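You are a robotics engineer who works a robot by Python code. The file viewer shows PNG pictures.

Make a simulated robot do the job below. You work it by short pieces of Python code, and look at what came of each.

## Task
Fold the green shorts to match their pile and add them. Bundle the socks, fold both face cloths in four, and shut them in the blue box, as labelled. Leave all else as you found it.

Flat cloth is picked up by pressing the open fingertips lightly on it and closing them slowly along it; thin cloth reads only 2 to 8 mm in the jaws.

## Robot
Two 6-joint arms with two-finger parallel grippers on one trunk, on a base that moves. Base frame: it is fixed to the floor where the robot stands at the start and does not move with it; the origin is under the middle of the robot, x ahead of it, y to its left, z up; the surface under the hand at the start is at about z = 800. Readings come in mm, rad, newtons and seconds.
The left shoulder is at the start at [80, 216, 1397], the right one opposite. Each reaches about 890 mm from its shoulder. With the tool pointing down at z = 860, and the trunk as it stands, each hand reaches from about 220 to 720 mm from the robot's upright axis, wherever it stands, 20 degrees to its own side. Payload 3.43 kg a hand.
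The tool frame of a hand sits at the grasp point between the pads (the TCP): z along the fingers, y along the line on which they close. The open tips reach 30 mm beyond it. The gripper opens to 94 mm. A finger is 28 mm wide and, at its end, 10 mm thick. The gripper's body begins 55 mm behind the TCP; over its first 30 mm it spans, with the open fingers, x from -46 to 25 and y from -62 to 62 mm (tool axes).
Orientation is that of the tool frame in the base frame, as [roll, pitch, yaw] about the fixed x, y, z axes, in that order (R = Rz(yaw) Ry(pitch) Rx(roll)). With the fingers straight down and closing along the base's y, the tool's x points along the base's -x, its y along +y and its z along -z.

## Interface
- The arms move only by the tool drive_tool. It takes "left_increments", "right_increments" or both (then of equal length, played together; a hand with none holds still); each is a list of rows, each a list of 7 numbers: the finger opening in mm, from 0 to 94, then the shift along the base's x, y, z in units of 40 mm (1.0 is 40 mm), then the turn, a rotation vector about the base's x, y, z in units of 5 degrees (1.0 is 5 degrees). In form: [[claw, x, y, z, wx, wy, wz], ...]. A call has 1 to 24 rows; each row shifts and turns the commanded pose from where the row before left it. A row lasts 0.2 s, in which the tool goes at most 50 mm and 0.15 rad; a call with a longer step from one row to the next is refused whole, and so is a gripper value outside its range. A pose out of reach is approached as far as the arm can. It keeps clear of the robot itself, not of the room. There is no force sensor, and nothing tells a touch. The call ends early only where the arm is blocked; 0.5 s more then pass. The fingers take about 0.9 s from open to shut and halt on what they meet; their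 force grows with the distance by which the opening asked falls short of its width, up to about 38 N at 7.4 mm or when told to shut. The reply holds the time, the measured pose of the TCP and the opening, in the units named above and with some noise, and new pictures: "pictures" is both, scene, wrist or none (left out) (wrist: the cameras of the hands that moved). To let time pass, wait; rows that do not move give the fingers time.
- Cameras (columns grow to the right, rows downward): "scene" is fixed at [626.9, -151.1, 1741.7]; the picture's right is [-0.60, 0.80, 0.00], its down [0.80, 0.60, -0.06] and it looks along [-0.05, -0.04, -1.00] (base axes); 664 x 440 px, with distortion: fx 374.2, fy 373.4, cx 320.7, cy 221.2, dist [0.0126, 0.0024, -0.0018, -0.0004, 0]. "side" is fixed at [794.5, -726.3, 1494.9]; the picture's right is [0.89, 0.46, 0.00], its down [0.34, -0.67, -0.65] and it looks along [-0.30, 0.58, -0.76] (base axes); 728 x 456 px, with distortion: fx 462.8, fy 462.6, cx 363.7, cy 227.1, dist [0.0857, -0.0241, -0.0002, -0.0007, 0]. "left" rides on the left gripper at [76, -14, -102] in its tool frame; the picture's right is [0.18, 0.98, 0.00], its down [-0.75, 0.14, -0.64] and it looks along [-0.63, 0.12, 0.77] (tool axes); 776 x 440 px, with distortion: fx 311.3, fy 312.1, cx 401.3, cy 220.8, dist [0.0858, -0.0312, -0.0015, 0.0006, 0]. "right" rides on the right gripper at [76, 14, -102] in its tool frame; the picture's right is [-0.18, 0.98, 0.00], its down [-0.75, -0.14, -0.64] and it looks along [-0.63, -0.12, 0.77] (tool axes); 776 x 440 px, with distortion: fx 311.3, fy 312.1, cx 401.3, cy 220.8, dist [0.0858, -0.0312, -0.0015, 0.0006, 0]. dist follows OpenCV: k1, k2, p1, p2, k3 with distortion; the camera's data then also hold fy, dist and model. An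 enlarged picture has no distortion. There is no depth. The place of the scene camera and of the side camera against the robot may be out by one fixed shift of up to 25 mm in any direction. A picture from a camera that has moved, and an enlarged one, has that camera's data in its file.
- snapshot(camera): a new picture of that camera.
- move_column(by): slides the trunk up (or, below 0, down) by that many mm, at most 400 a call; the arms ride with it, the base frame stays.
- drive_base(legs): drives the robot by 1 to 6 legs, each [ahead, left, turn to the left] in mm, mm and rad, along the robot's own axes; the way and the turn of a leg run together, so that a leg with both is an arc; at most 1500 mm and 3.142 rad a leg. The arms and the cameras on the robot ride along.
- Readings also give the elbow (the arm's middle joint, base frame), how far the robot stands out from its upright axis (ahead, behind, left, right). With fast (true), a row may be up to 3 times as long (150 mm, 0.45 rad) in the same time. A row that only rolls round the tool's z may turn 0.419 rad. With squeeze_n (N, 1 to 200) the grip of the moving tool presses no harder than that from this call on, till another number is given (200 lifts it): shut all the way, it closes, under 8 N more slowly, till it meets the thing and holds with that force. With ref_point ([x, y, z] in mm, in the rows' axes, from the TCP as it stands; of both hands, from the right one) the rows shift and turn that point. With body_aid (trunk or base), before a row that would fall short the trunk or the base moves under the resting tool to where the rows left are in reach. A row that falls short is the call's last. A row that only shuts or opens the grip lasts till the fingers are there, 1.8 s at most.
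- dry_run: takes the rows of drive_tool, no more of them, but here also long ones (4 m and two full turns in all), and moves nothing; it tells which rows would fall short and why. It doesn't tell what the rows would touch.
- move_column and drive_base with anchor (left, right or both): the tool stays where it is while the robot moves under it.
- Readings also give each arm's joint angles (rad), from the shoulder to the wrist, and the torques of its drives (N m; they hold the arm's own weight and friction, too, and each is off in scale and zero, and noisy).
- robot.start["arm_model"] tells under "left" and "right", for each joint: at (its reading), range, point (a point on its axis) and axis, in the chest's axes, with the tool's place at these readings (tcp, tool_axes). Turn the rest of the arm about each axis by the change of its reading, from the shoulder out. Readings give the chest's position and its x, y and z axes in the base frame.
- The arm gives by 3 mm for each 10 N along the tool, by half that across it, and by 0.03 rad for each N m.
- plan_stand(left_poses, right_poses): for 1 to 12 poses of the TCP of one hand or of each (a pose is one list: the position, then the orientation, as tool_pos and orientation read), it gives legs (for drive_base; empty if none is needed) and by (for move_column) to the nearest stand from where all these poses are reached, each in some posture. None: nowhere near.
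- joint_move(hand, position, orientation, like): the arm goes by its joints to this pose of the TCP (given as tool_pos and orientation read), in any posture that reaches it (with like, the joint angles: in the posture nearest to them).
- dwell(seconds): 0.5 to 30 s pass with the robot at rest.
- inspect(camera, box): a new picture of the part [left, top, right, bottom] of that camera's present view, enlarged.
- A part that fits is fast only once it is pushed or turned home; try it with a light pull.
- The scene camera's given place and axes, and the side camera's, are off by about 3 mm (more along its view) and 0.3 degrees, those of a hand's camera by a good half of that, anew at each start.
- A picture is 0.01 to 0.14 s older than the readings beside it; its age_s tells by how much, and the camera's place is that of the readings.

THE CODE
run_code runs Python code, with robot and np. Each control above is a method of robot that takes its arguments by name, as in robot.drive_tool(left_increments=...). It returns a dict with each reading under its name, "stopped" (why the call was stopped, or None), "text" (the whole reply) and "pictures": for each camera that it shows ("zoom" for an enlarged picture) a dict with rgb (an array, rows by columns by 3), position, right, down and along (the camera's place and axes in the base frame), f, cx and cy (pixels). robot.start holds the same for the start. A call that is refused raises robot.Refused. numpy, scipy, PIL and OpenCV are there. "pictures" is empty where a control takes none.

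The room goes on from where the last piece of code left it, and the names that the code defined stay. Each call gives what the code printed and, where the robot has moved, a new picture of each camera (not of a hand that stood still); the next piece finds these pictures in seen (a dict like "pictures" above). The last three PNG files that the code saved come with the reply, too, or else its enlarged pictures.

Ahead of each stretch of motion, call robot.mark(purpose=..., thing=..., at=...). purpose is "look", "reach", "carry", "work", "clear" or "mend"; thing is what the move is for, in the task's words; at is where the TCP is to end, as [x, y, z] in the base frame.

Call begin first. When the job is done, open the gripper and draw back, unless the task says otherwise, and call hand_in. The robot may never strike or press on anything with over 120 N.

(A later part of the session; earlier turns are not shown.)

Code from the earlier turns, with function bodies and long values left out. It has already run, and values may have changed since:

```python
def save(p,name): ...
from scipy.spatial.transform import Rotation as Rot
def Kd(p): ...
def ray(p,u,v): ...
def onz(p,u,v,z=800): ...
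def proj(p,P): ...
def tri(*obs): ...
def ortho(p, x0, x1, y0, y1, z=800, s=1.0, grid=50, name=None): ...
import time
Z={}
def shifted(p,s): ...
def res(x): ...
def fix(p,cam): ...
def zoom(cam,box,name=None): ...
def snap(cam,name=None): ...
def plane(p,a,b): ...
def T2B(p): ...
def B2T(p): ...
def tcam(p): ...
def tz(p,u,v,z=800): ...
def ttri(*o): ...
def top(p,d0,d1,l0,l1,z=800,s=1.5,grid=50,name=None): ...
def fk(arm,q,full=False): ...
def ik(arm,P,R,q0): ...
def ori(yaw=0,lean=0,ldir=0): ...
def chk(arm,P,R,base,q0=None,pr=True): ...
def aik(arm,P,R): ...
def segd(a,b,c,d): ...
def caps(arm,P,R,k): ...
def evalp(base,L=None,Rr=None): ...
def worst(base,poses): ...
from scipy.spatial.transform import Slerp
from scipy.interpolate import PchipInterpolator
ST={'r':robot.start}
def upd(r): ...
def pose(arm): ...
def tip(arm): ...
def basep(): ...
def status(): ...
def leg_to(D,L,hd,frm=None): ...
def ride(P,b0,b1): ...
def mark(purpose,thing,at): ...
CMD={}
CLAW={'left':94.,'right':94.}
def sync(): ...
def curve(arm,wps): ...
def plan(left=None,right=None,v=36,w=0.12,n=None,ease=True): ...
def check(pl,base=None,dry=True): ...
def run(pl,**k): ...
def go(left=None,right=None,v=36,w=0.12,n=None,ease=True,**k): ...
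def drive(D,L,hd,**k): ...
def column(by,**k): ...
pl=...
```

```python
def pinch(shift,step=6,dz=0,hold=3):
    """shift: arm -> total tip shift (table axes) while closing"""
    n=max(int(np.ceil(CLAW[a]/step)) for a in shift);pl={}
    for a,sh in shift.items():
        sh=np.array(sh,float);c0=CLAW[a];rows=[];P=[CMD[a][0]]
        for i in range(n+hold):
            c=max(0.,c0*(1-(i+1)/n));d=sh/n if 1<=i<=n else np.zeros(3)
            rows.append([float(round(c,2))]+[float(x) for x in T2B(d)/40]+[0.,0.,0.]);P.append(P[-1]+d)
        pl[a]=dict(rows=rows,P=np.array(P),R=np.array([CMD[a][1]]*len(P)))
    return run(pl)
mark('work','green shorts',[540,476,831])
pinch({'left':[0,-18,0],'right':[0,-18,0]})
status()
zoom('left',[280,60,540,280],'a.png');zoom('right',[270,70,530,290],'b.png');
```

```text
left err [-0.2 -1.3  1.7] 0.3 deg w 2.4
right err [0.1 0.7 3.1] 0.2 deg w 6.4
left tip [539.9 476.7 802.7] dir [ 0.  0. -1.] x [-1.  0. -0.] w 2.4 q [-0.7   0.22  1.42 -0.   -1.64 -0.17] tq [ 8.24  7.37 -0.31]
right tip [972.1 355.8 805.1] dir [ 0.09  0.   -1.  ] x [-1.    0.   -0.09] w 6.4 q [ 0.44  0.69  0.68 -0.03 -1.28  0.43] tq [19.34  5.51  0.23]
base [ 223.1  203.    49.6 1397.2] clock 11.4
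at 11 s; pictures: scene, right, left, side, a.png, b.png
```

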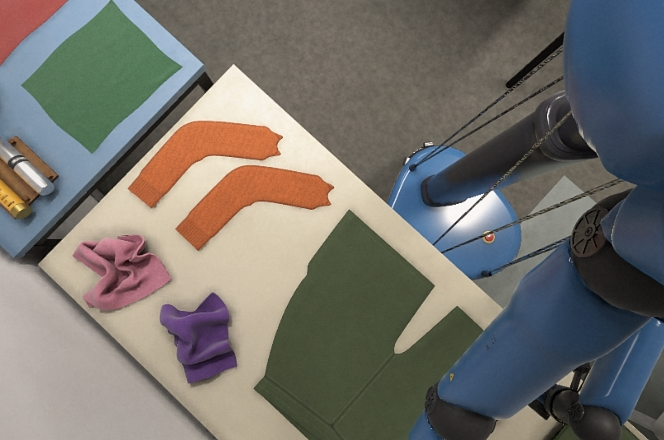

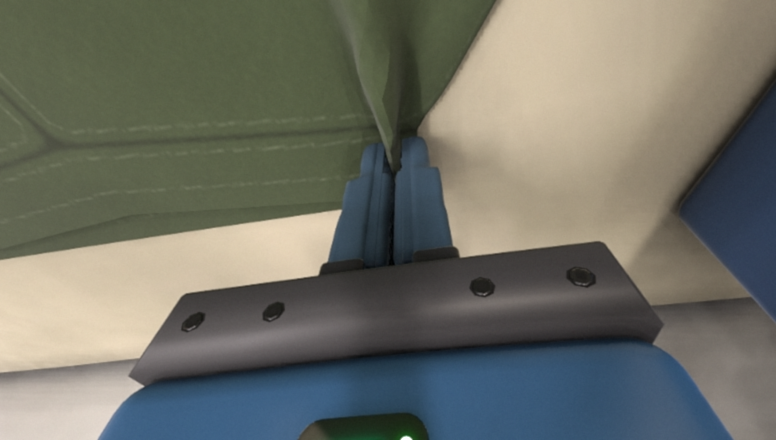

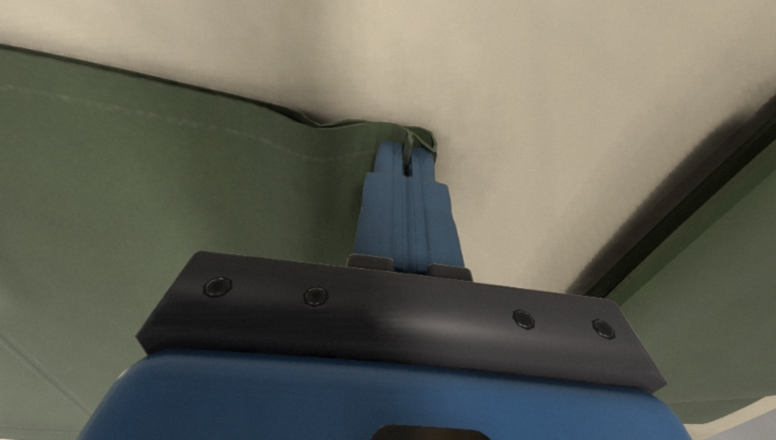

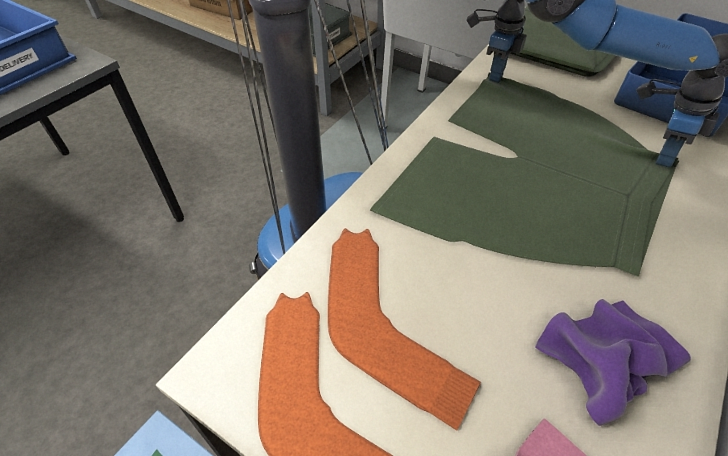

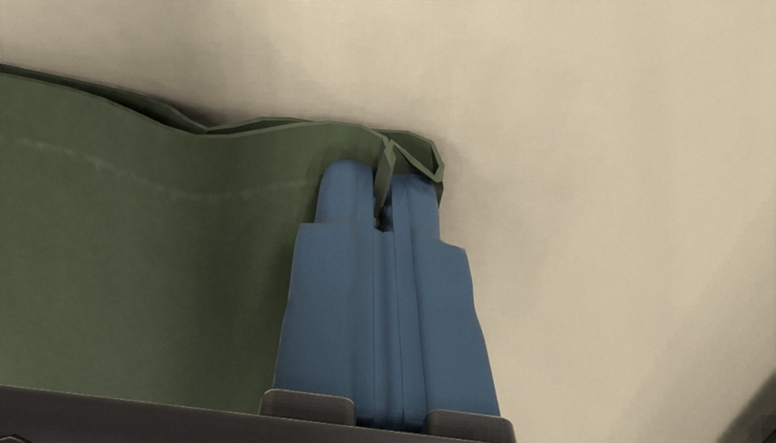

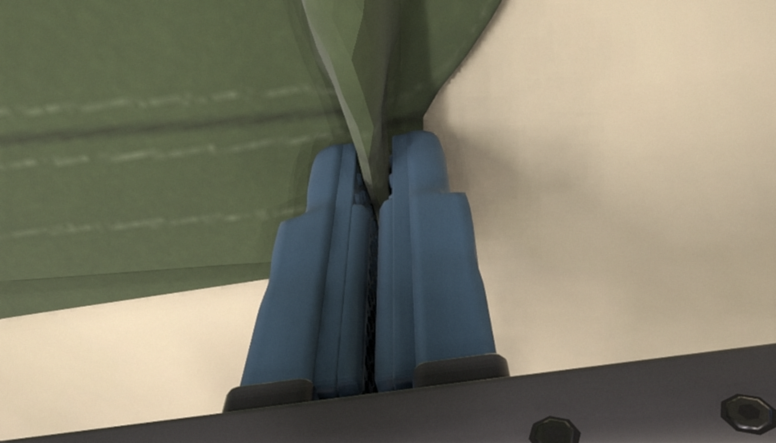

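```python
sc=zoom('scene',[230,190,560,440]);top(sc,450,1050,-160,420,z=802,s=1.6,name='a.png')
b1=basep()
apx=lambda ln,lf:(([545,285,1035+27],ori(0,ln,10)),([965,235,935+26],ori(0,lf,55)))
for ln,lf in[(20,25),(25,30),(30,35)]:
    print(ln,lf,worst(b1,[apx(ln,lf)])[1])
    for hd,Lb in[(50,-120),(50,-170),(60,-170),(60,-220)]:
        end=(([540,-56,836],ori(0,15,90)),([972,55,834],ori(0,25,80)))
        mid=(([542,40,985+28],ori(0,ln,50)),([968,115,905+26],ori(0,lf,70)))
        print('   ',hd,Lb,worst((224,Lb,hd,1397),[apx(ln,lf),mid,end])[1])
```

```text
20 25 {'lreach': 270, 'lq6': -5, 'laz': 131, 'lelb': 200, 'rreach': 144, 'rq6': 76, 'raz': 217, 'relb': 193, 'clr': 11}
    50 -120 {'lreach': 90, 'lq6': 0, 'laz': 116, 'lelb': 200, 'rreach': 22, 'rq6': 123, 'raz': 261, 'relb': 233, 'clr': 8}
    50 -170 {'lreach': 104, 'lq6': 5, 'laz': 136, 'lelb': 200, 'rreach': 7, 'rq6': 140, 'raz': 278, 'relb': 254, 'clr': 41}
    60 -170 {'lreach': 84, 'lq6': 15, 'laz': 114, 'lelb': 200, 'rreach': 27, 'rq6': 123, 'raz': 231, 'relb': 230, 'clr': 18}
    60 -220 {'lreach': 92, 'lq6': 20, 'laz': 135, 'lelb': 200, 'rreach': 7, 'rq6': 140, 'raz': 248, 'relb': 251, 'clr': 51}
25 30 {'lreach': 281, 'lq6': 11, 'laz': 127, 'lelb': 200, 'rreach': 149, 'rq6': 88, 'raz': 211, 'relb': 188, 'clr': 13}
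    50 -120 {'lreach': 90, 'lq6': 11, 'laz': 116, 'lelb': 200, 'rreach': 22, 'rq6': 134, 'raz': 261, 'relb': 225, 'clr': 5}
    50 -170 {'lreach': 104, 'lq6': 17, 'laz': 136, 'lelb': 200, 'rreach': 8, 'rq6': 150, 'raz': 278, 'relb': 243, 'clr': 38}
    60 -170 {'lreach': 84, 'lq6': 27, 'laz': 114, 'lelb': 200, 'rreach': 27, 'rq6': 134, 'raz': 231, 'relb': 222, 'clr': 16}
    60 -220 {'lreach': 92, 'lq6': 34, 'laz': 135, 'lelb': 200, 'rreach': 12, 'rq6': 150, 'raz': 248, 'relb': 240, 'clr': 49}
30 35 {'lreach': 290, 'lq6': 28, 'laz': 122, 'lelb': 200, 'rreach': 152, 'rq6': 100, 'raz': 206, 'relb': 183, 'clr': 17}
    50 -120 {'lreach': 90, 'lq6': 22, 'laz': 116, 'lelb': 200, 'rreach': 22, 'rq6': 145, 'raz': 261, 'relb': 217, 'clr': 3}
    50 -170 {'lreach': 104, 'lq6': 30, 'laz': 136, 'lelb': 200, 'rreach': 8, 'rq6': 161, 'raz': 278, 'relb': 234, 'clr': 36}
    60 -170 {'lreach': 84, 'lq6': 40, 'laz': 114, 'lelb': 200, 'rreach': 27, 'rq6': 145, 'raz': 231, 'relb': 214, 'clr': 13}
    60 -220 {'lreach': 92, 'lq6': 48, 'laz': 135, 'lelb': 200, 'rreach': 12, 'rq6': 162, 'raz': 248, 'relb': 230, 'clr': 47}
at 11 s; pictures: a.png
```

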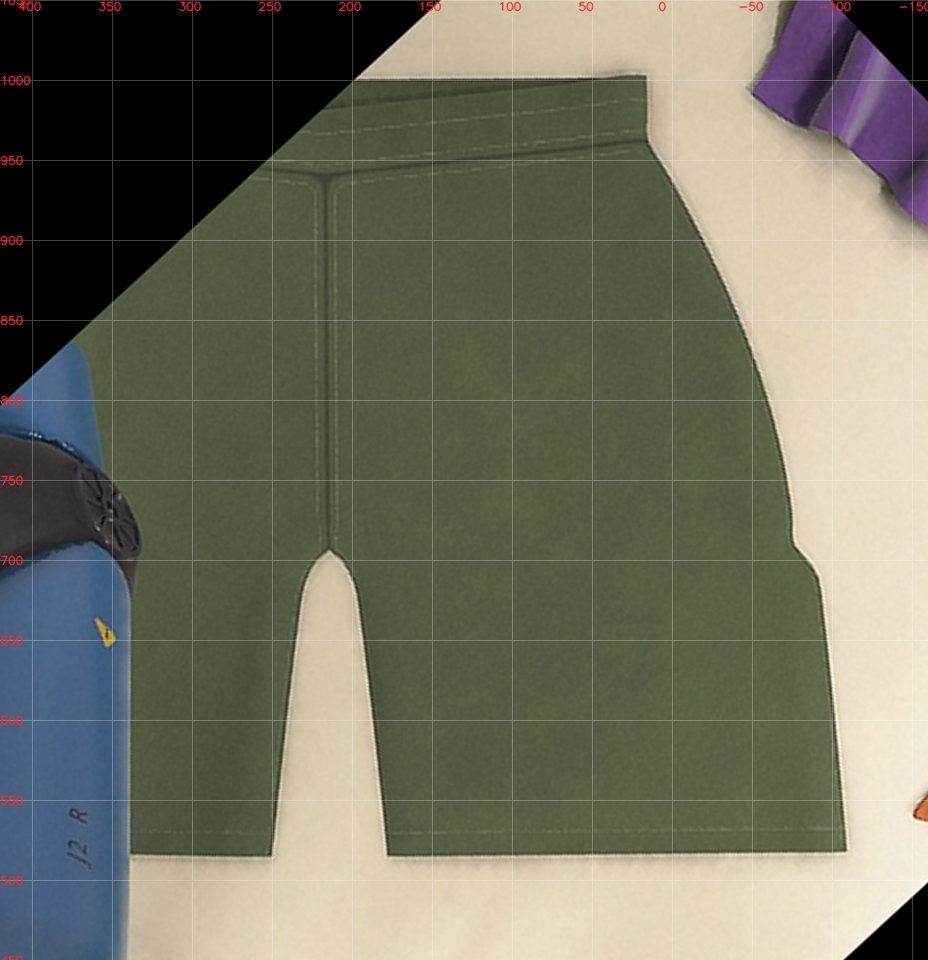

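```python
pl=plan(left=[([540,442,888],ori(0,7,10)),([541,368,975],ori(0,18,10)),([541,292,1018],ori(0,24,10))],
        right=[([971,336,850],ori(0,10,30)),([970,292,898],ori(0,20,50)),([969,240,923],ori(0,30,55))],v=28)
check(pl)
mark('work','green shorts',pl['left']['P'][-1])
run(pl);status()
```

```text
rows 14 {'lreach': 117, 'lq6': 14, 'laz': 127, 'lelb': 200, 'rreach': 15, 'rq6': 92, 'raz': 208, 'relb': 185, 'clr': 25}
left hand would fall short: row 10, 11, 12, 13, 14 (row 10: the arm would meet the robot's body; short by 16.0 mm and 0.017 rad; no clear posture reaches the last pose from here; it does with the base -71.0 mm ahead and -71.0 to the left; it does with the tool turned by [-0.471, 0.052, -0.209] rad about the base axes; with body_aid the robot looks for a place from which the rows are in reach)
left err [  3.9  78.5 -43.9] 6.7 deg w 2.4
right err [  2.8  48.6 -18.8] 8.9 deg w 6.4
ABORT at 14 clock: 13.9
left_tool_pos: [567.4, 312.6, 1001.5]
left_orientation: [3.089, 0.298, 3.032]
left_gripper_width: 2.4
left_joint angles: [-0.99, 0.129, 0.0, 2.063, -0.091, -1.899, 0.082]
left_joint torques: [-0.98, 8.86, 0.13, 8.21, -0.11, 0.09, -0.05]
left_elbow: [233.0, 371.0, 1043.0]
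left hand out of reach, approached as far as the arm can: row 10 (row 10: the arm would meet the robot's body; short by 16.0 mm and 0.017 rad)
right_tool_pos: [986.2, 177.4, 930.2]
right_orientation: [2.847, 0.23, 3.005]
right_gripper_width: 6.4
right_joint angles: [0.67, 0.38, 0.0, 1.454, 0.236, -1.545, 0.223]
rig
left tip [541.7 369.9 972.9] dir [ 0.29  0.05 -0.95] x [-0.96  0.01 -0.29] w 2.4 q [-0.99  0.13  2.06 -0.09 -1.9   0.08] tq [8.86 8.21 0.09]
right tip [970.  284.8 902.2] dir [ 0.23  0.28 -0.93] x [-0.97  0.03 -0.23] w 6.4 q [ 0.67  0.38  1.45  0.24 -1.54  0.22] tq [19.05  7.93  0.67]
base [ 224.4  202.9   49.6 1397.1] clock 13.9
at 14 s; pictures: scene, right, left, side
```

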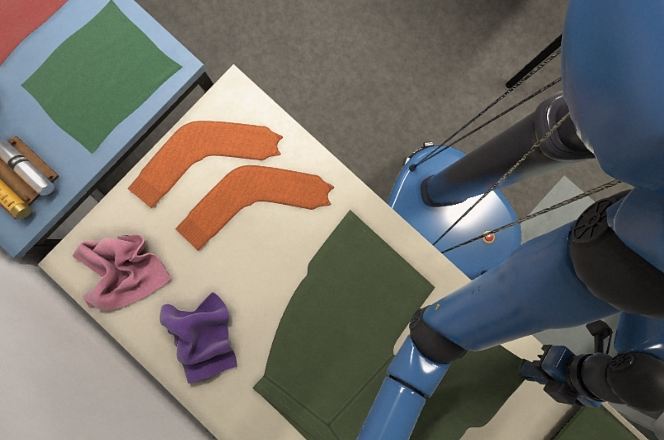

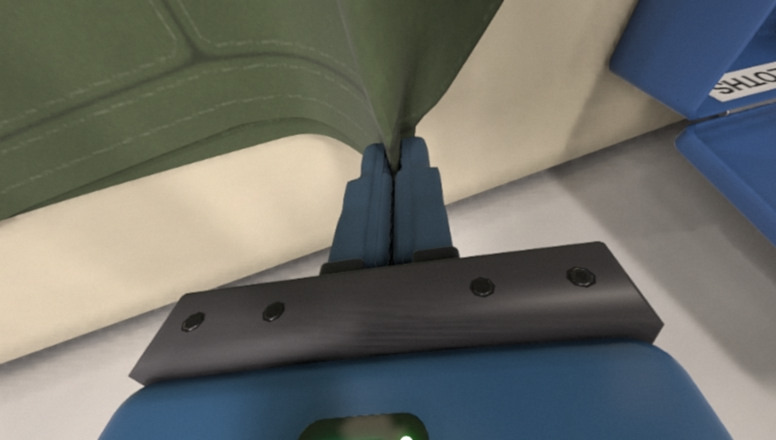

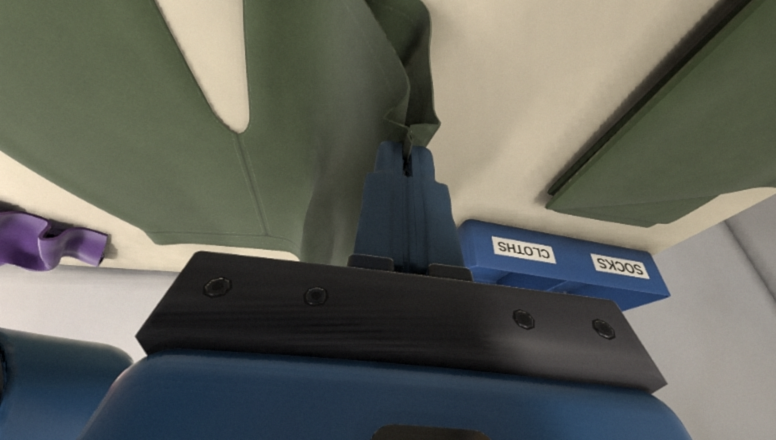

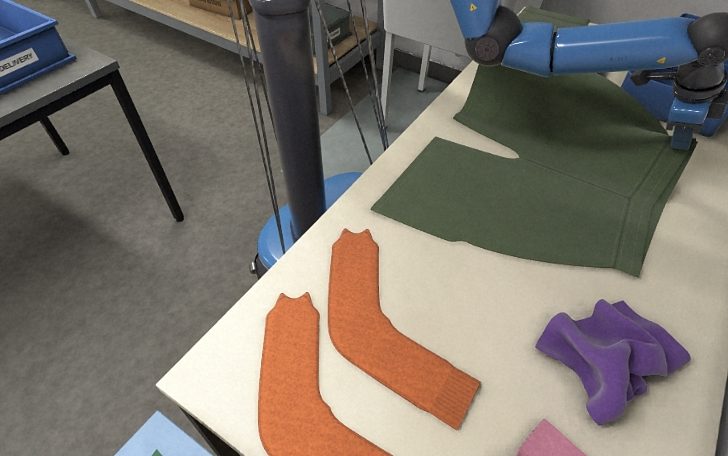

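```python
def rz(d): return Rot.from_euler('z',d,degrees=True).as_matrix()
def virt(base,left=None,right=None,pr=True):
    """dry run of tip poses as if the robot stood at base=(D,L,hd[,chest z])"""
    b=basep();kw={};dz=(b[3]-base[3]) if len(base)>3 else 0
    for a,ps in(('left',left),('right',right)):
        if not ps: continue
        P,R=CMD[a];rows=[]
        for w in ps:
            R2=rz(b[2]-base[2])@w[1];P2=ride(np.array(w[0],float)-30*w[1][:,2],base,b)+[0,0,dz]
            rows.append([CLAW[a]]+list(map(float,T2B(P2-P)/40))+list(map(float,np.degrees(T2B(Rot.from_matrix(R2@R.T).as_rotvec()))/5)));P,R=P2,R2
        kw[a+'_increments']=rows
    t=robot.dry_run(**kw)['text']
    if pr: print(base,t[:420])
    return 'every row is in reach' in t
def dry(pl):
    N=len(next(iter(pl.values()))['rows'])
    if N<=24: kw={a+'_increments':x['rows'] for a,x in pl.items()}
    else:
        k=int(np.ceil(N/24));ix=list(range(0,N,k))+[N];kw={}
        for a,x in pl.items():
            kw[a+'_increments']=[[x['rows'][j-1][0]]+list(map(float,T2B(x['P'][j]-x['P'][i])/40))+list(map(float,np.degrees(T2B(Rot.from_matrix(x['R'][j]@x['R'][i].T).as_rotvec()))/5)) for i,j in zip(ix[:-1],ix[1:])]
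    t=robot.dry_run(**kw)['text']
    return 'every row is in reach' in t,t
class Short(Exception): pass
def go(left=None,right=None,v=36,w=0.12,n=None,ease=True,mk=None,test=False,**k):
    pl=plan(left,right,v,w,n,ease);ok,t=dry(pl)
    if test or not ok:
        check(pl,dry=False);print(t[:700])
        if not ok and not test: raise Short()
        return ok
    if mk: mark(mk[0],mk[1],pl[mk[2] if len(mk)>2 else next(iter(pl))]['P'][-1])
    if not run(pl,**k): raise Short()
    return True
Rl=CMD['left'][1];Rr=CMD['right'][1]
for base in[(224,-150,50),(224,-190,50),(224,-190,58),(224,-230,60)]:
    virt(base,[([542,220,973],Rl),([541,110,1000],ori(0,18,30)),([540,20,935],ori(0,14,60)),([540,-55,810],ori(0,12,90))],
      [([970,135,902],Rr),([971,112,885],ori(0,24,60)),([972,88,855],ori(0,25,70)),([974,66,810],ori(0,25,70))])
```

```text
(224, -150, 50) left hand would fall short: row 3, 4 (row 3: the arm would meet the robot's body; short by 36.0 mm and 0.052 rad; no clear posture reaches the last pose from here; it does with the base -141.0 mm ahead and -141.0 to the left; it does with the tool turned by [-0.524, 0.052, 0.0] rad about the base axes; with body_aid the robot looks for a place from which the rows are in reach)
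(224, -190, 50) left hand would fall short: row 4 (row 4: the arm would meet the robot's body; short by 127.0 mm and 0.105 rad; no clear posture reaches the last pose from here; it does with the base -100.0 mm ahead and 0.0 to the left; it does with the tool turned by [-0.524, 0.052, 0.0] rad about the base axes; with body_aid the robot looks for a place from which the rows are in reach)
(224, -190, 58) left hand would fall short: row 3, 4 (row 3: the arm would meet the robot's body; short by 33.0 mm and 0.052 rad; no clear posture reaches the last pose from here; it does with the base -141.0 mm ahead and -141.0 to the left; it does with the tool turned by [-0.506, 0.122, 0.0] rad about the base axes; with body_aid the robot looks for a place from which the rows are in reach)
(224, -230, 60) left hand would fall short: row 4 (row 4: the arm would meet the robot's body; short by 146.0 mm and 0.122 rad; no clear posture reaches the last pose from here; it does with the base -100.0 mm ahead and 0.0 to the left; it does with the tool turned by [-0.506, 0.14, 0.0] rad about the base axes; with body_aid the robot looks for a place from which the rows are in reach)
at 15 s; pictures: scene, side
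```

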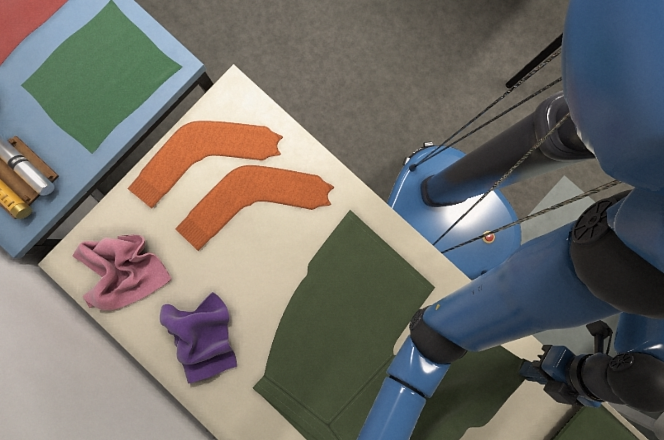

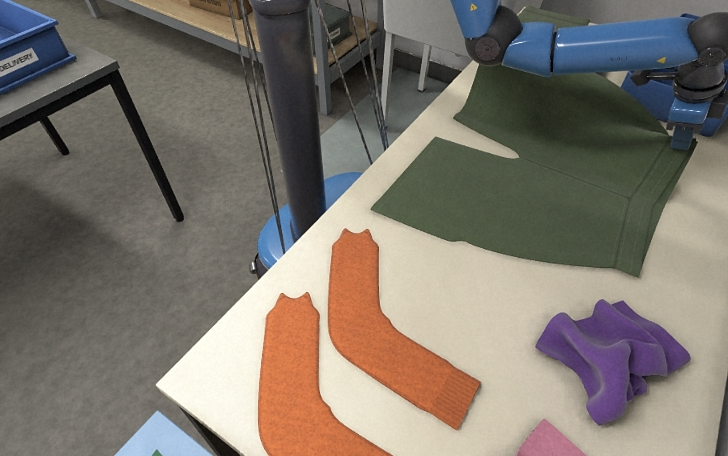

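```python
b=basep()
def rf(x,y,z): return rz(b[2])@np.array([x,y,0.])+[b[0],b[1],z]
t0=time.time()
print('left tip now, robot frame',(rz(-b[2])@(tip('left')-[b[0],b[1],0])).round(), 'right elbow',(rz(-b[2])@(B2T(ST['r']['right_elbow'])-[b[0],b[1],0])).round())
def ok1(arm,wps):
    return virt(tuple(b[:3]),pr=False,**{arm:wps})
for z,R,nm in[(810,ori(b[2]-50),'z810 yaw-50'),(810,ori(b[2]),'z810 yaw0')]:
    print(nm)
    for x in(520,460,400,340,280,220):
        s=''
        for y in(200,100,50,0,-50,-100,-150,-200,-250):
            s+=' o' if ok1('left',[(rf(400,50,900),ori(b[2]-50,15,b[2])),(rf(420,200,810),R),(rf(x,200,z),R),(rf(x,y,z),R)]) else ' x'
        print(x,s)
print(time.time()-t0)
```

```text
left tip now, robot frame [ 333. -133.  973.] right elbow [ 213. -320. 1075.]
z810 yaw-50
520  o o o o o o o x x
460  o o o o o o o o x
400  o o o o o o o o o
340  o o o o o o o x x
280  o o o o o x x x x
220  o o o o x x x x x
z810 yaw0
520  o o o o o o o x x
460  o o o o o o o o x
400  o o o o o o o o o
340  o o o o o o o x x
280  o o o o o x x x x
220  o o o o x x x x x
28.250651121139526
at 15 s; pictures: scene, side
```

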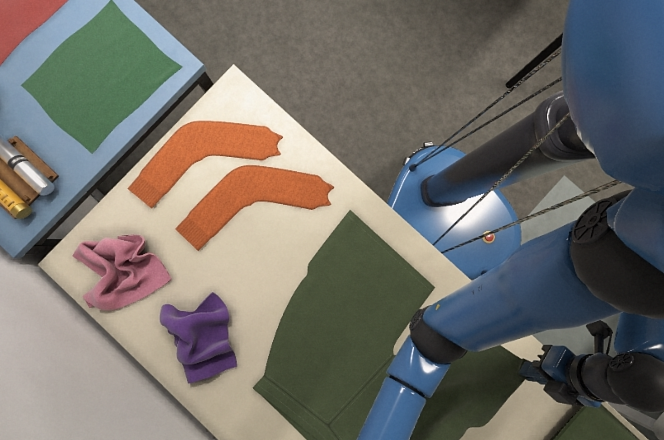

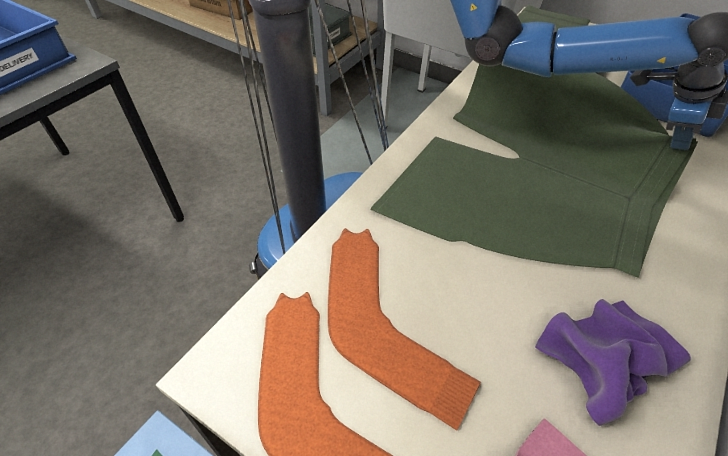

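```python
_aik=aik
def aik(arm,P,R):
    k=_aik(arm,P,R);d=k['W']-k['S'];az=np.arctan2(d[1],d[0])*(-1 if arm=='left' else 1)
    k['az']=min(k['az'],np.radians(52)-az);return k
LW=[([542,215,973],Rl),([541,110,990],ori(0,18,20)),([540,15,925],ori(0,10,40)),([540,-55,810],ori(0,5,90))]
RW=[([970,130,902],Rr),([971,110,885],ori(0,25,50)),([972,88,855],ori(0,28,55)),([974,66,812],ori(0,30,55))]
tp=lambda w:(np.array(w[0],float)-30*w[1][:,2],w[1])
for base in[(224,-190,38),(224,-200,40),(224,-215,42),(224,-230,45),(224,-180,34)]:
    print(worst((*base,1397),[(tp(a),tp(c)) for a,c in zip(LW,RW)])[1]);virt(base,LW,RW)
```

```text
{'lreach': 150, 'lq6': 9, 'laz': -3, 'lelb': 200, 'rreach': 3, 'rq6': 194, 'raz': 184, 'relb': 274, 'clr': 57}
(224, -190, 38) every row is in reach
{'lreach': 147, 'lq6': 10, 'laz': -3, 'lelb': 200, 'rreach': 4, 'rq6': 192, 'raz': 190, 'relb': 271, 'clr': 55}
(224, -200, 40) every row is in reach
{'lreach': 144, 'lq6': 12, 'laz': -1, 'lelb': 200, 'rreach': 3, 'rq6': 194, 'raz': 194, 'relb': 273, 'clr': 59}
(224, -215, 42) every row is in reach
{'lreach': 138, 'lq6': 14, 'laz': -1, 'lelb': 200, 'rreach': 4, 'rq6': 193, 'raz': 202, 'relb': 270, 'clr': 58}
(224, -230, 45) every row is in reach
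{'lreach': 158, 'lq6': 7, 'laz': 0, 'lelb': 200, 'rreach': -4, 'rq6': 206, 'raz': 171, 'relb': 293, 'clr': 73}
(224, -180, 34) right hand would fall short: row 1, 4 (row 1: the arm is stretched; short by 7.0 mm and 0.0 rad; the last pose is in reach with the trunk moved by -150.0 mm; with body_aid the robot looks for a place from which the rows are in reach)
at 15 s; pictures: scene, side
```

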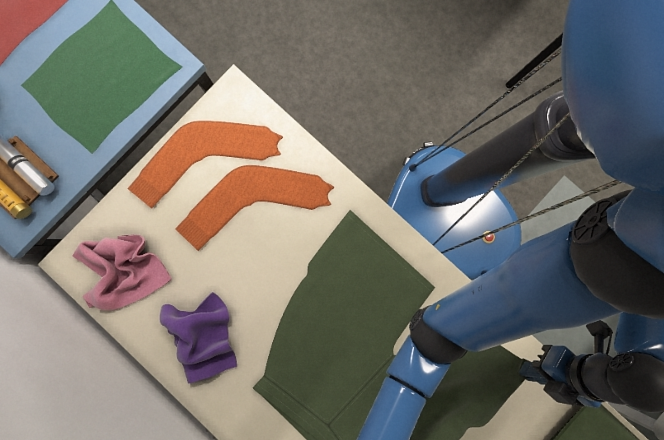

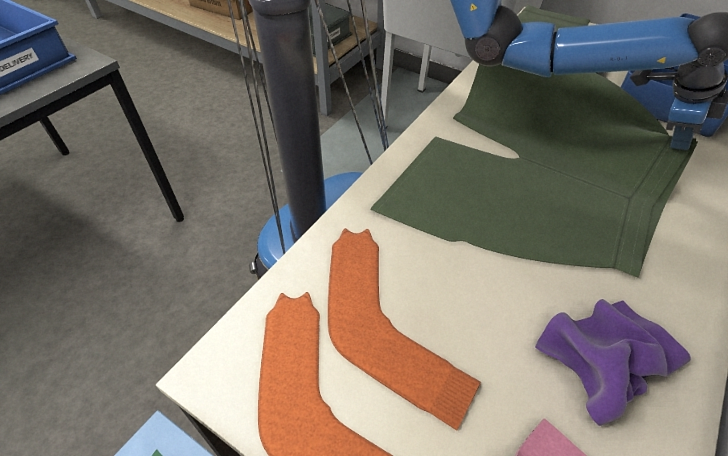

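```python
b=basep()
mark('work','green shorts',CMD['left'][0]+[0,-150,0])
drive(b[0],b[1]-150,b[2]);status()
```

```text
left tip [542.2 217.4 973.4] dir [ 0.29  0.05 -0.95] x [-0.96  0.01 -0.29] w 2.4 q [-0.99  0.13  2.06 -0.09 -1.9   0.08] tq [8.75 8.23 0.17]
right tip [970.1 132.8 902.7] dir [ 0.23  0.29 -0.93] x [-0.97  0.03 -0.23] w 6.4 q [ 0.67  0.38  1.46  0.24 -1.54  0.22] tq [18.3   7.86  0.48]
base [ 225.1   48.6   49.6 1397.1] clock 16.2
at 16 s; pictures: scene, right, left, side
```

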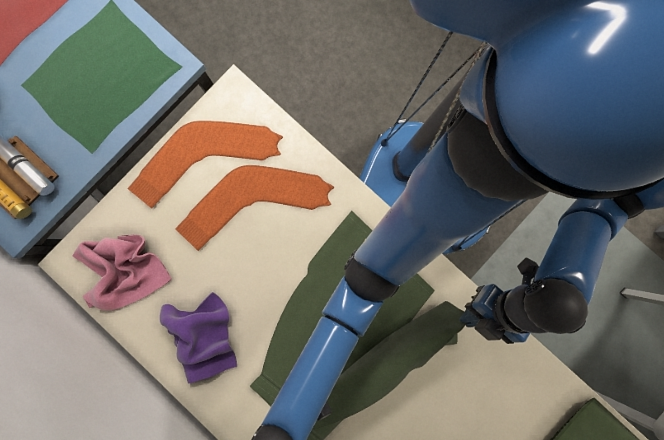

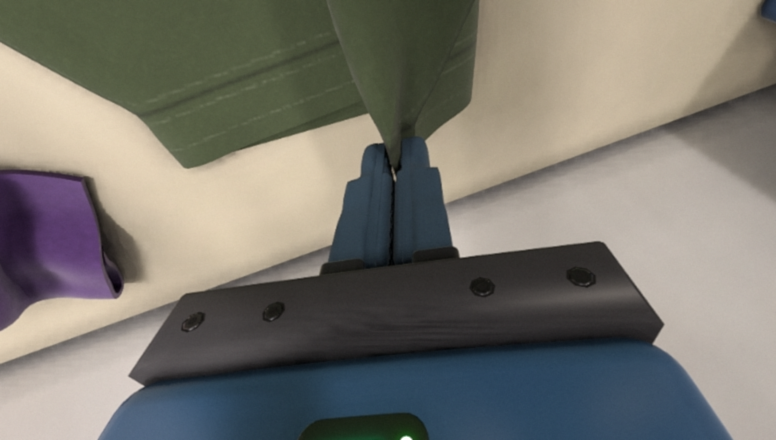

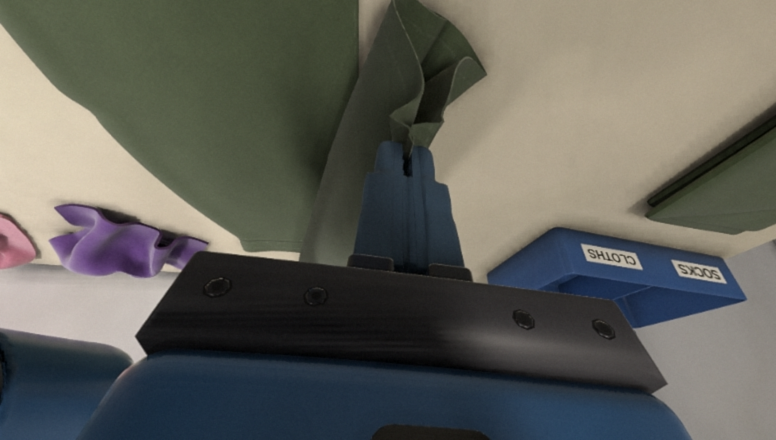

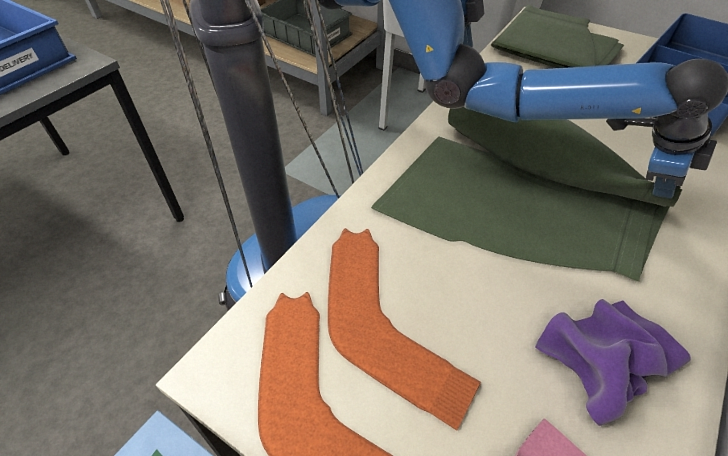

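```python
mark('work','green shorts',CMD['left'][0])
r=drive(224,-205,42,anchor='both');status()
sc=zoom('scene',[230,190,560,440]);top(sc,450,1050,-160,420,z=802,s=1.4,name='a.png');
```

```text
left tip [542.  216.7 972.7] dir [ 0.29  0.05 -0.95] x [-0.96  0.   -0.29] w 2.4 q [-0.2   0.19  1.98  0.11 -1.89 -0.48] tq [9.08 8.67 0.3 ]
right tip [969.4 133.5 902.9] dir [ 0.23  0.29 -0.93] x [-0.97  0.03 -0.23] w 6.4 q [ 0.08  0.89  0.55  0.1  -1.08  0.62] tq [25.69  7.9   0.54]
base [ 224.4 -204.5   42.2 1397.1] clock 22.1
at 22 s; pictures: scene, side, a.png
```

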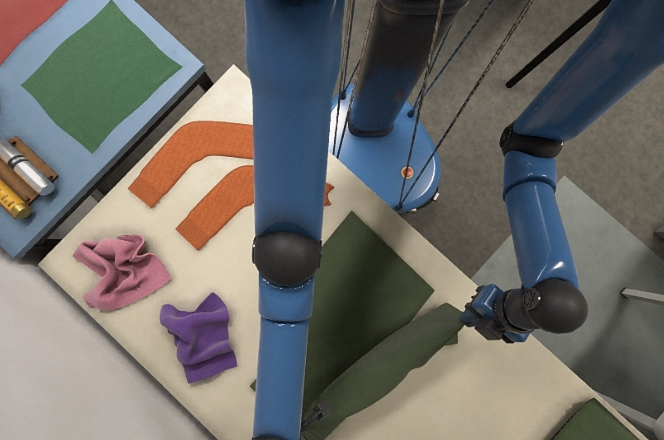

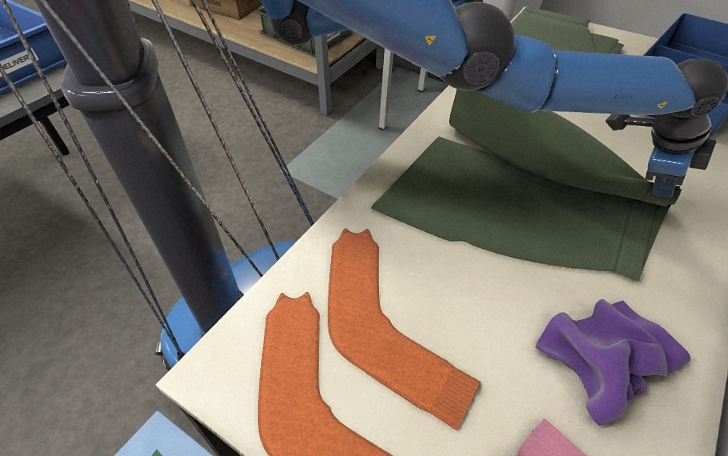

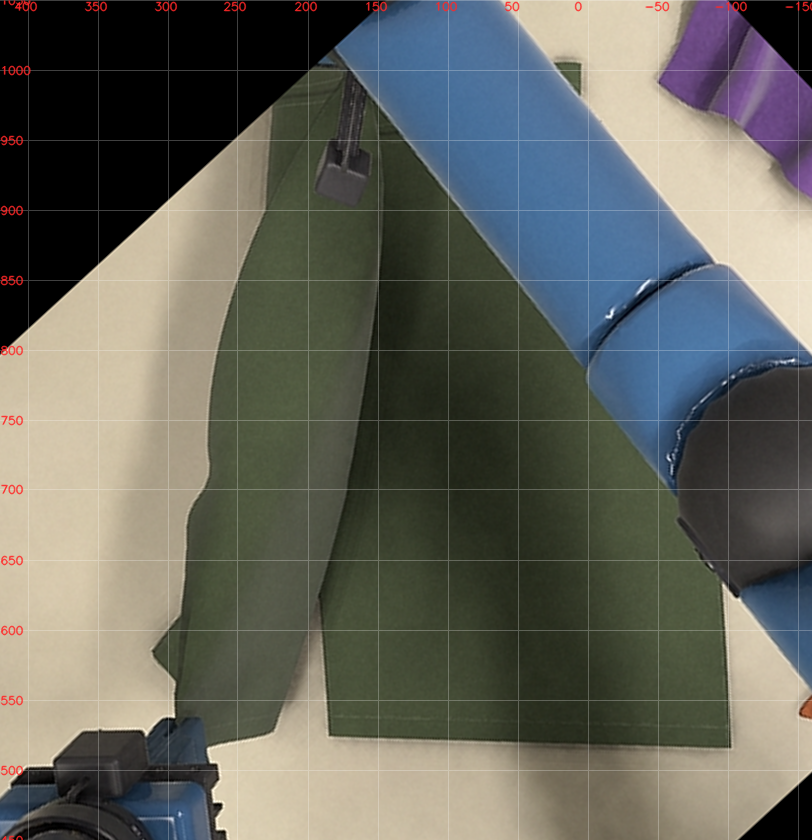

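```python
LW=[([542,115,988],ori(0,18,20)),([542,20,925],ori(0,10,40)),([542,-35,860],ori(0,6,70)),([542,-55,814],ori(0,5,90))]
RW=[([971,112,886],ori(0,25,50)),([972,86,858],ori(0,28,55)),([974,68,835],ori(0,30,55)),([976,58,816],ori(0,30,55))]
go(left=LW,right=RW,v=26,mk=('work','green shorts'));status()
zoom('side',[340,80,700,310],'a.png');
```

```text
left err [ 0. -0.  0.] 0.4 deg w 2.4
right err [-0.3 -0.3  1.4] 0.3 deg w 6.4
left tip [542.2 -55.  814. ] dir [ 0.01  0.09 -1.  ] x [-1.    0.   -0.01] w 2.4 q [-0.94  0.15  1.55 -0.09 -1.71  0.19] tq [ 8.36  8.37 -0.47]
right tip [975.5  57.7 817.4] dir [ 0.28  0.41 -0.87] x [-0.96  0.06 -0.28] w 6.4 q [ 0.22  0.67  0.65  0.29 -0.86  0.38] tq [22.97  7.56  0.8 ]
base [ 224.1 -204.5   42.2 1397.2] clock 26.7
at 27 s; pictures: scene, right, left, side, a.png
```

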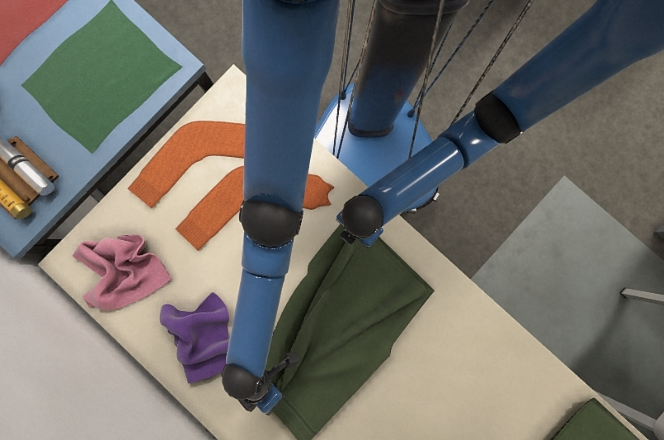

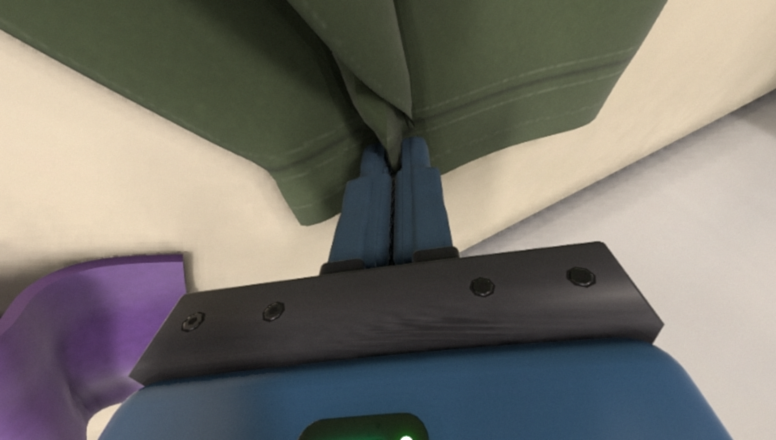

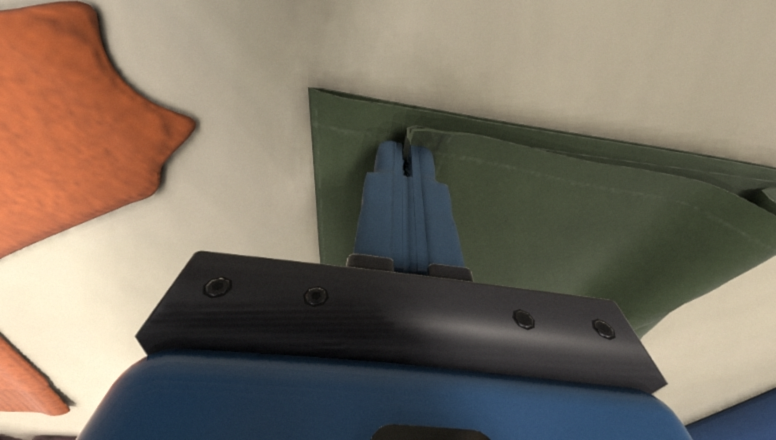

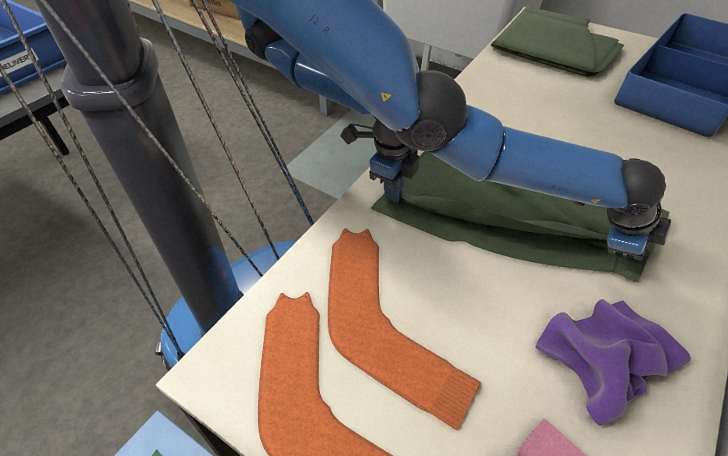

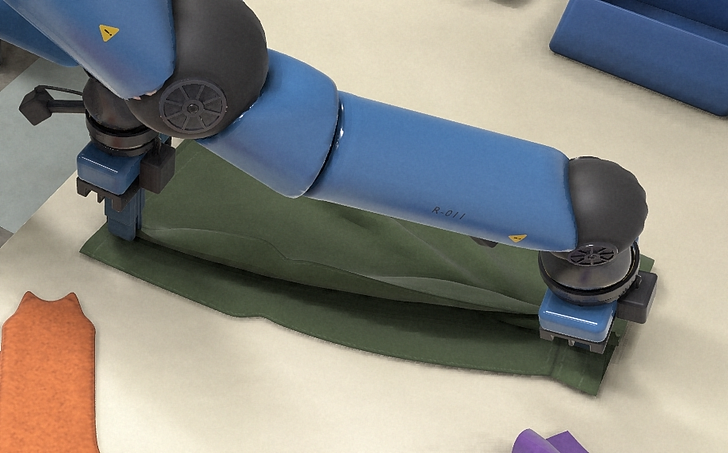

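```python
sc=zoom('scene',[230,190,470,440]);top(sc,470,1050,-160,300,z=805,s=1.5,name='a.png')
top(snap('left'),470,700,-160,250,z=806,s=2,grid=20,name='b.png')
top(snap('right'),820,1060,-100,280,z=806,s=2,grid=20,name='c.png');
```

```text
at 27 s; pictures: a.png, b.png, c.png
```

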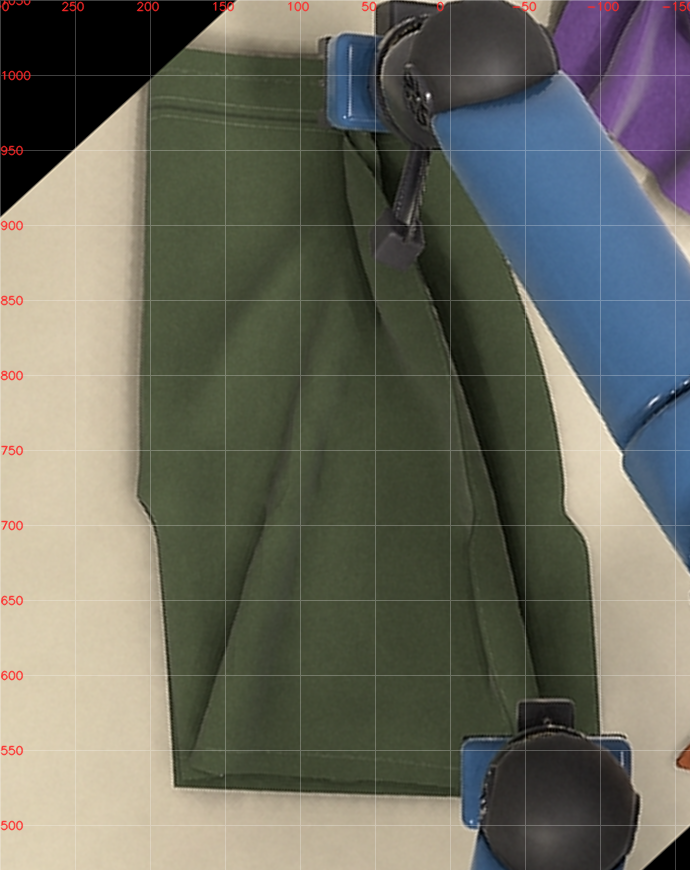

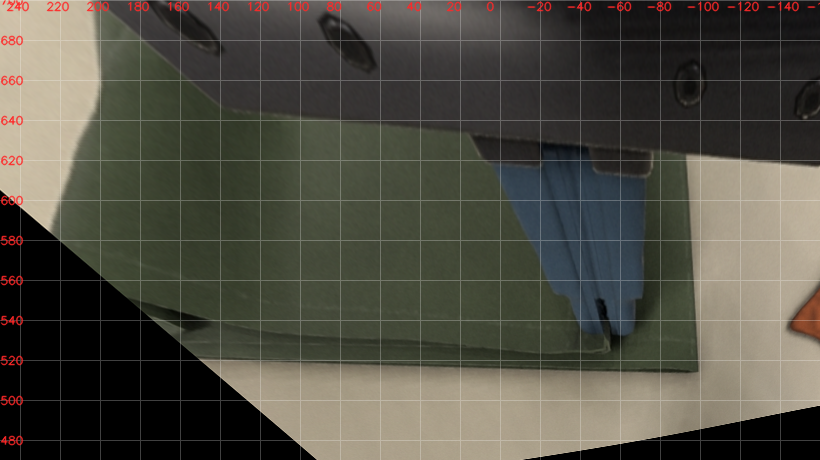

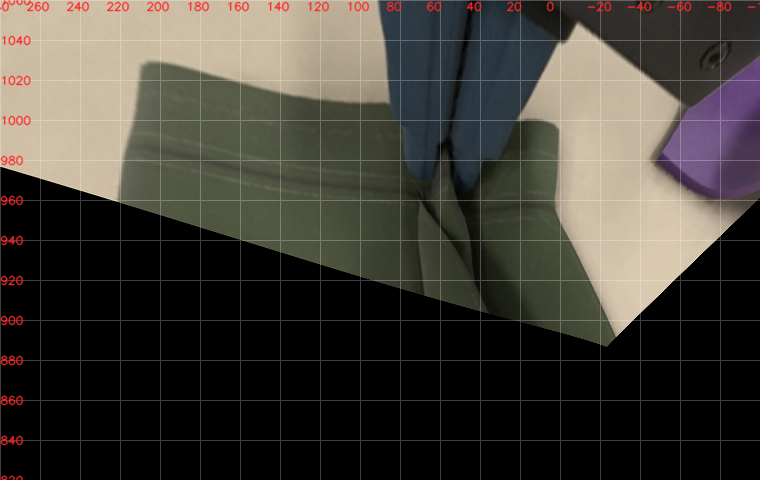

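```python
LW=[([542,-78,817],ori(0,-3,90),48),([544,-108,840],ori(0,-11,90),56),([560,-70,900],ori(0,-4,90),60)]
RW=[([975,36,825],ori(0,27,38),48),([968,2,846],ori(0,22,25),56),([915,-30,905],ori(0,15,25),60)]
go(left=LW,right=RW,v=22,mk=('clear','green shorts'));status()
sc=zoom('scene',[230,190,470,440]);top(sc,470,1050,-160,300,z=805,s=1.5,name='a.png')
zoom('side',[340,80,700,310],'b.png');
```

```text
left err [ 0.2 -0.6  0.2] 0.3 deg w 60.0
right err [ 0.  -0.4  0.3] 0.3 deg w 60.4
left tip [560.3 -70.7 900.2] dir [ 0.   -0.07 -1.  ] x [-1.  0. -0.] w 60.0 q [-0.88  0.22  1.72  0.08 -1.93  0.17] tq [10.18  8.25 -0.08]
right tip [914.9 -30.4 905.3] dir [ 0.23  0.11 -0.97] x [-0.97  0.01 -0.23] w 60.4 q [ 0.2   0.43  1.41 -0.02 -1.58  0.53] tq [19.11  7.75  0.26]
base [ 224.4 -204.5   42.2 1397.1] clock 30.1
at 30 s; pictures: scene, right, left, side, a.png, b.png
```

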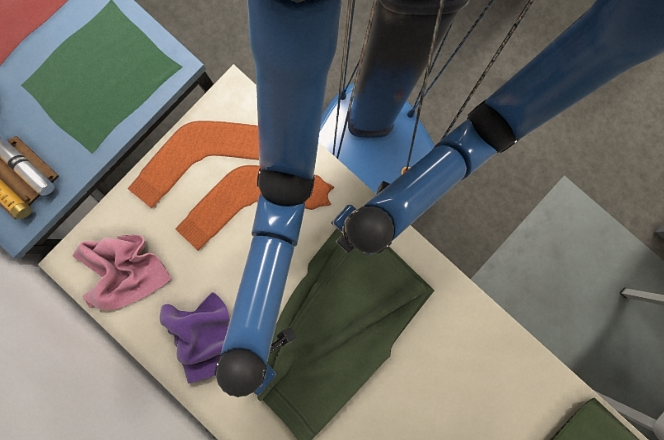

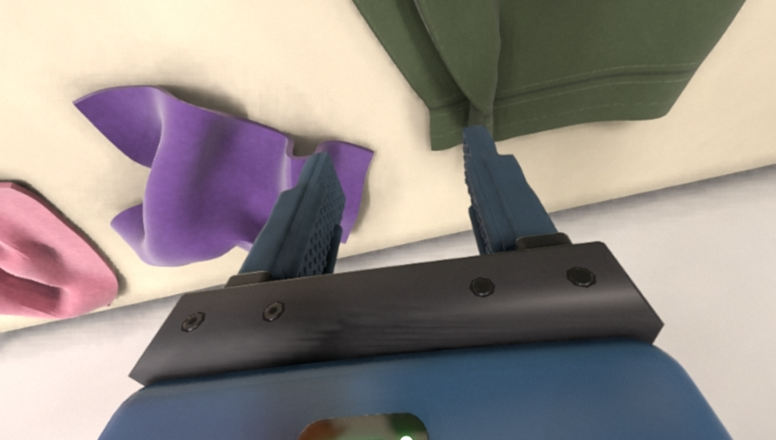

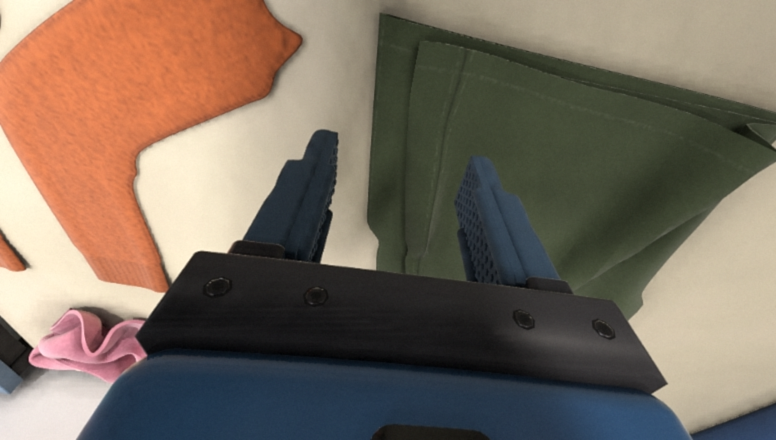

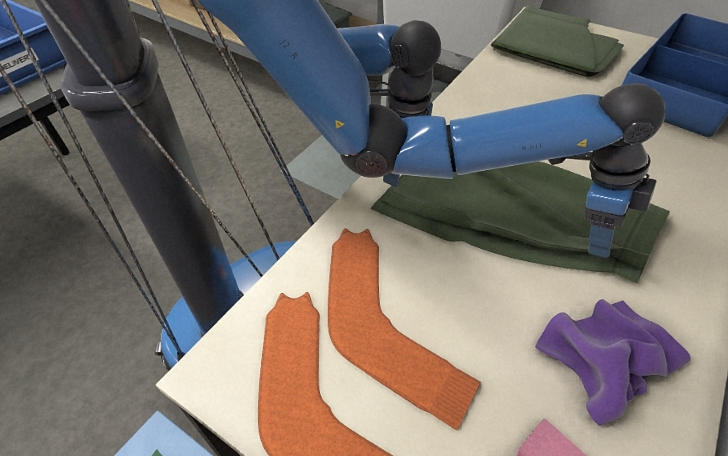

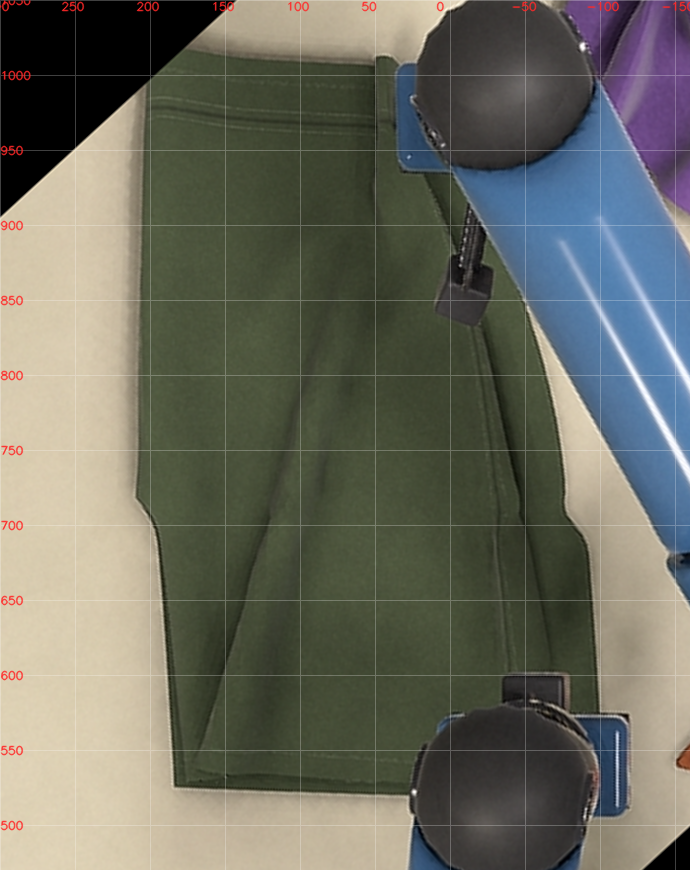

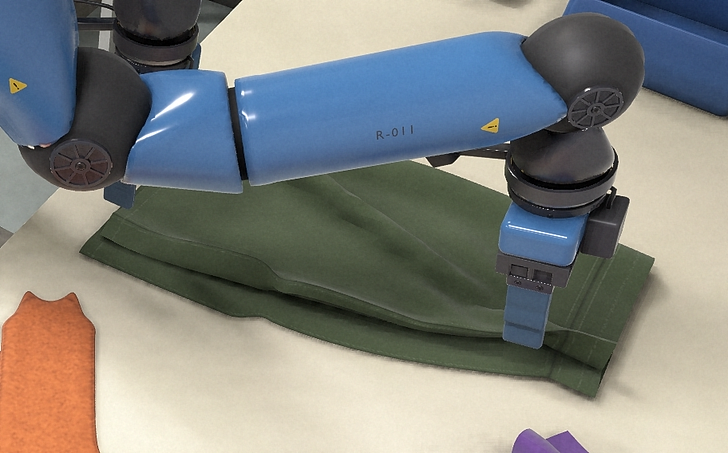

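```python
Z['w1']=zoom('right',[380,0,600,170],'a.png')
Z['w2']=zoom('side',[560,200,680,300],'b.png')
Z['w3']=zoom('left',[360,0,776,250],'c.png')
```

```text
at 30 s; pictures: a.png, b.png, c.png
```

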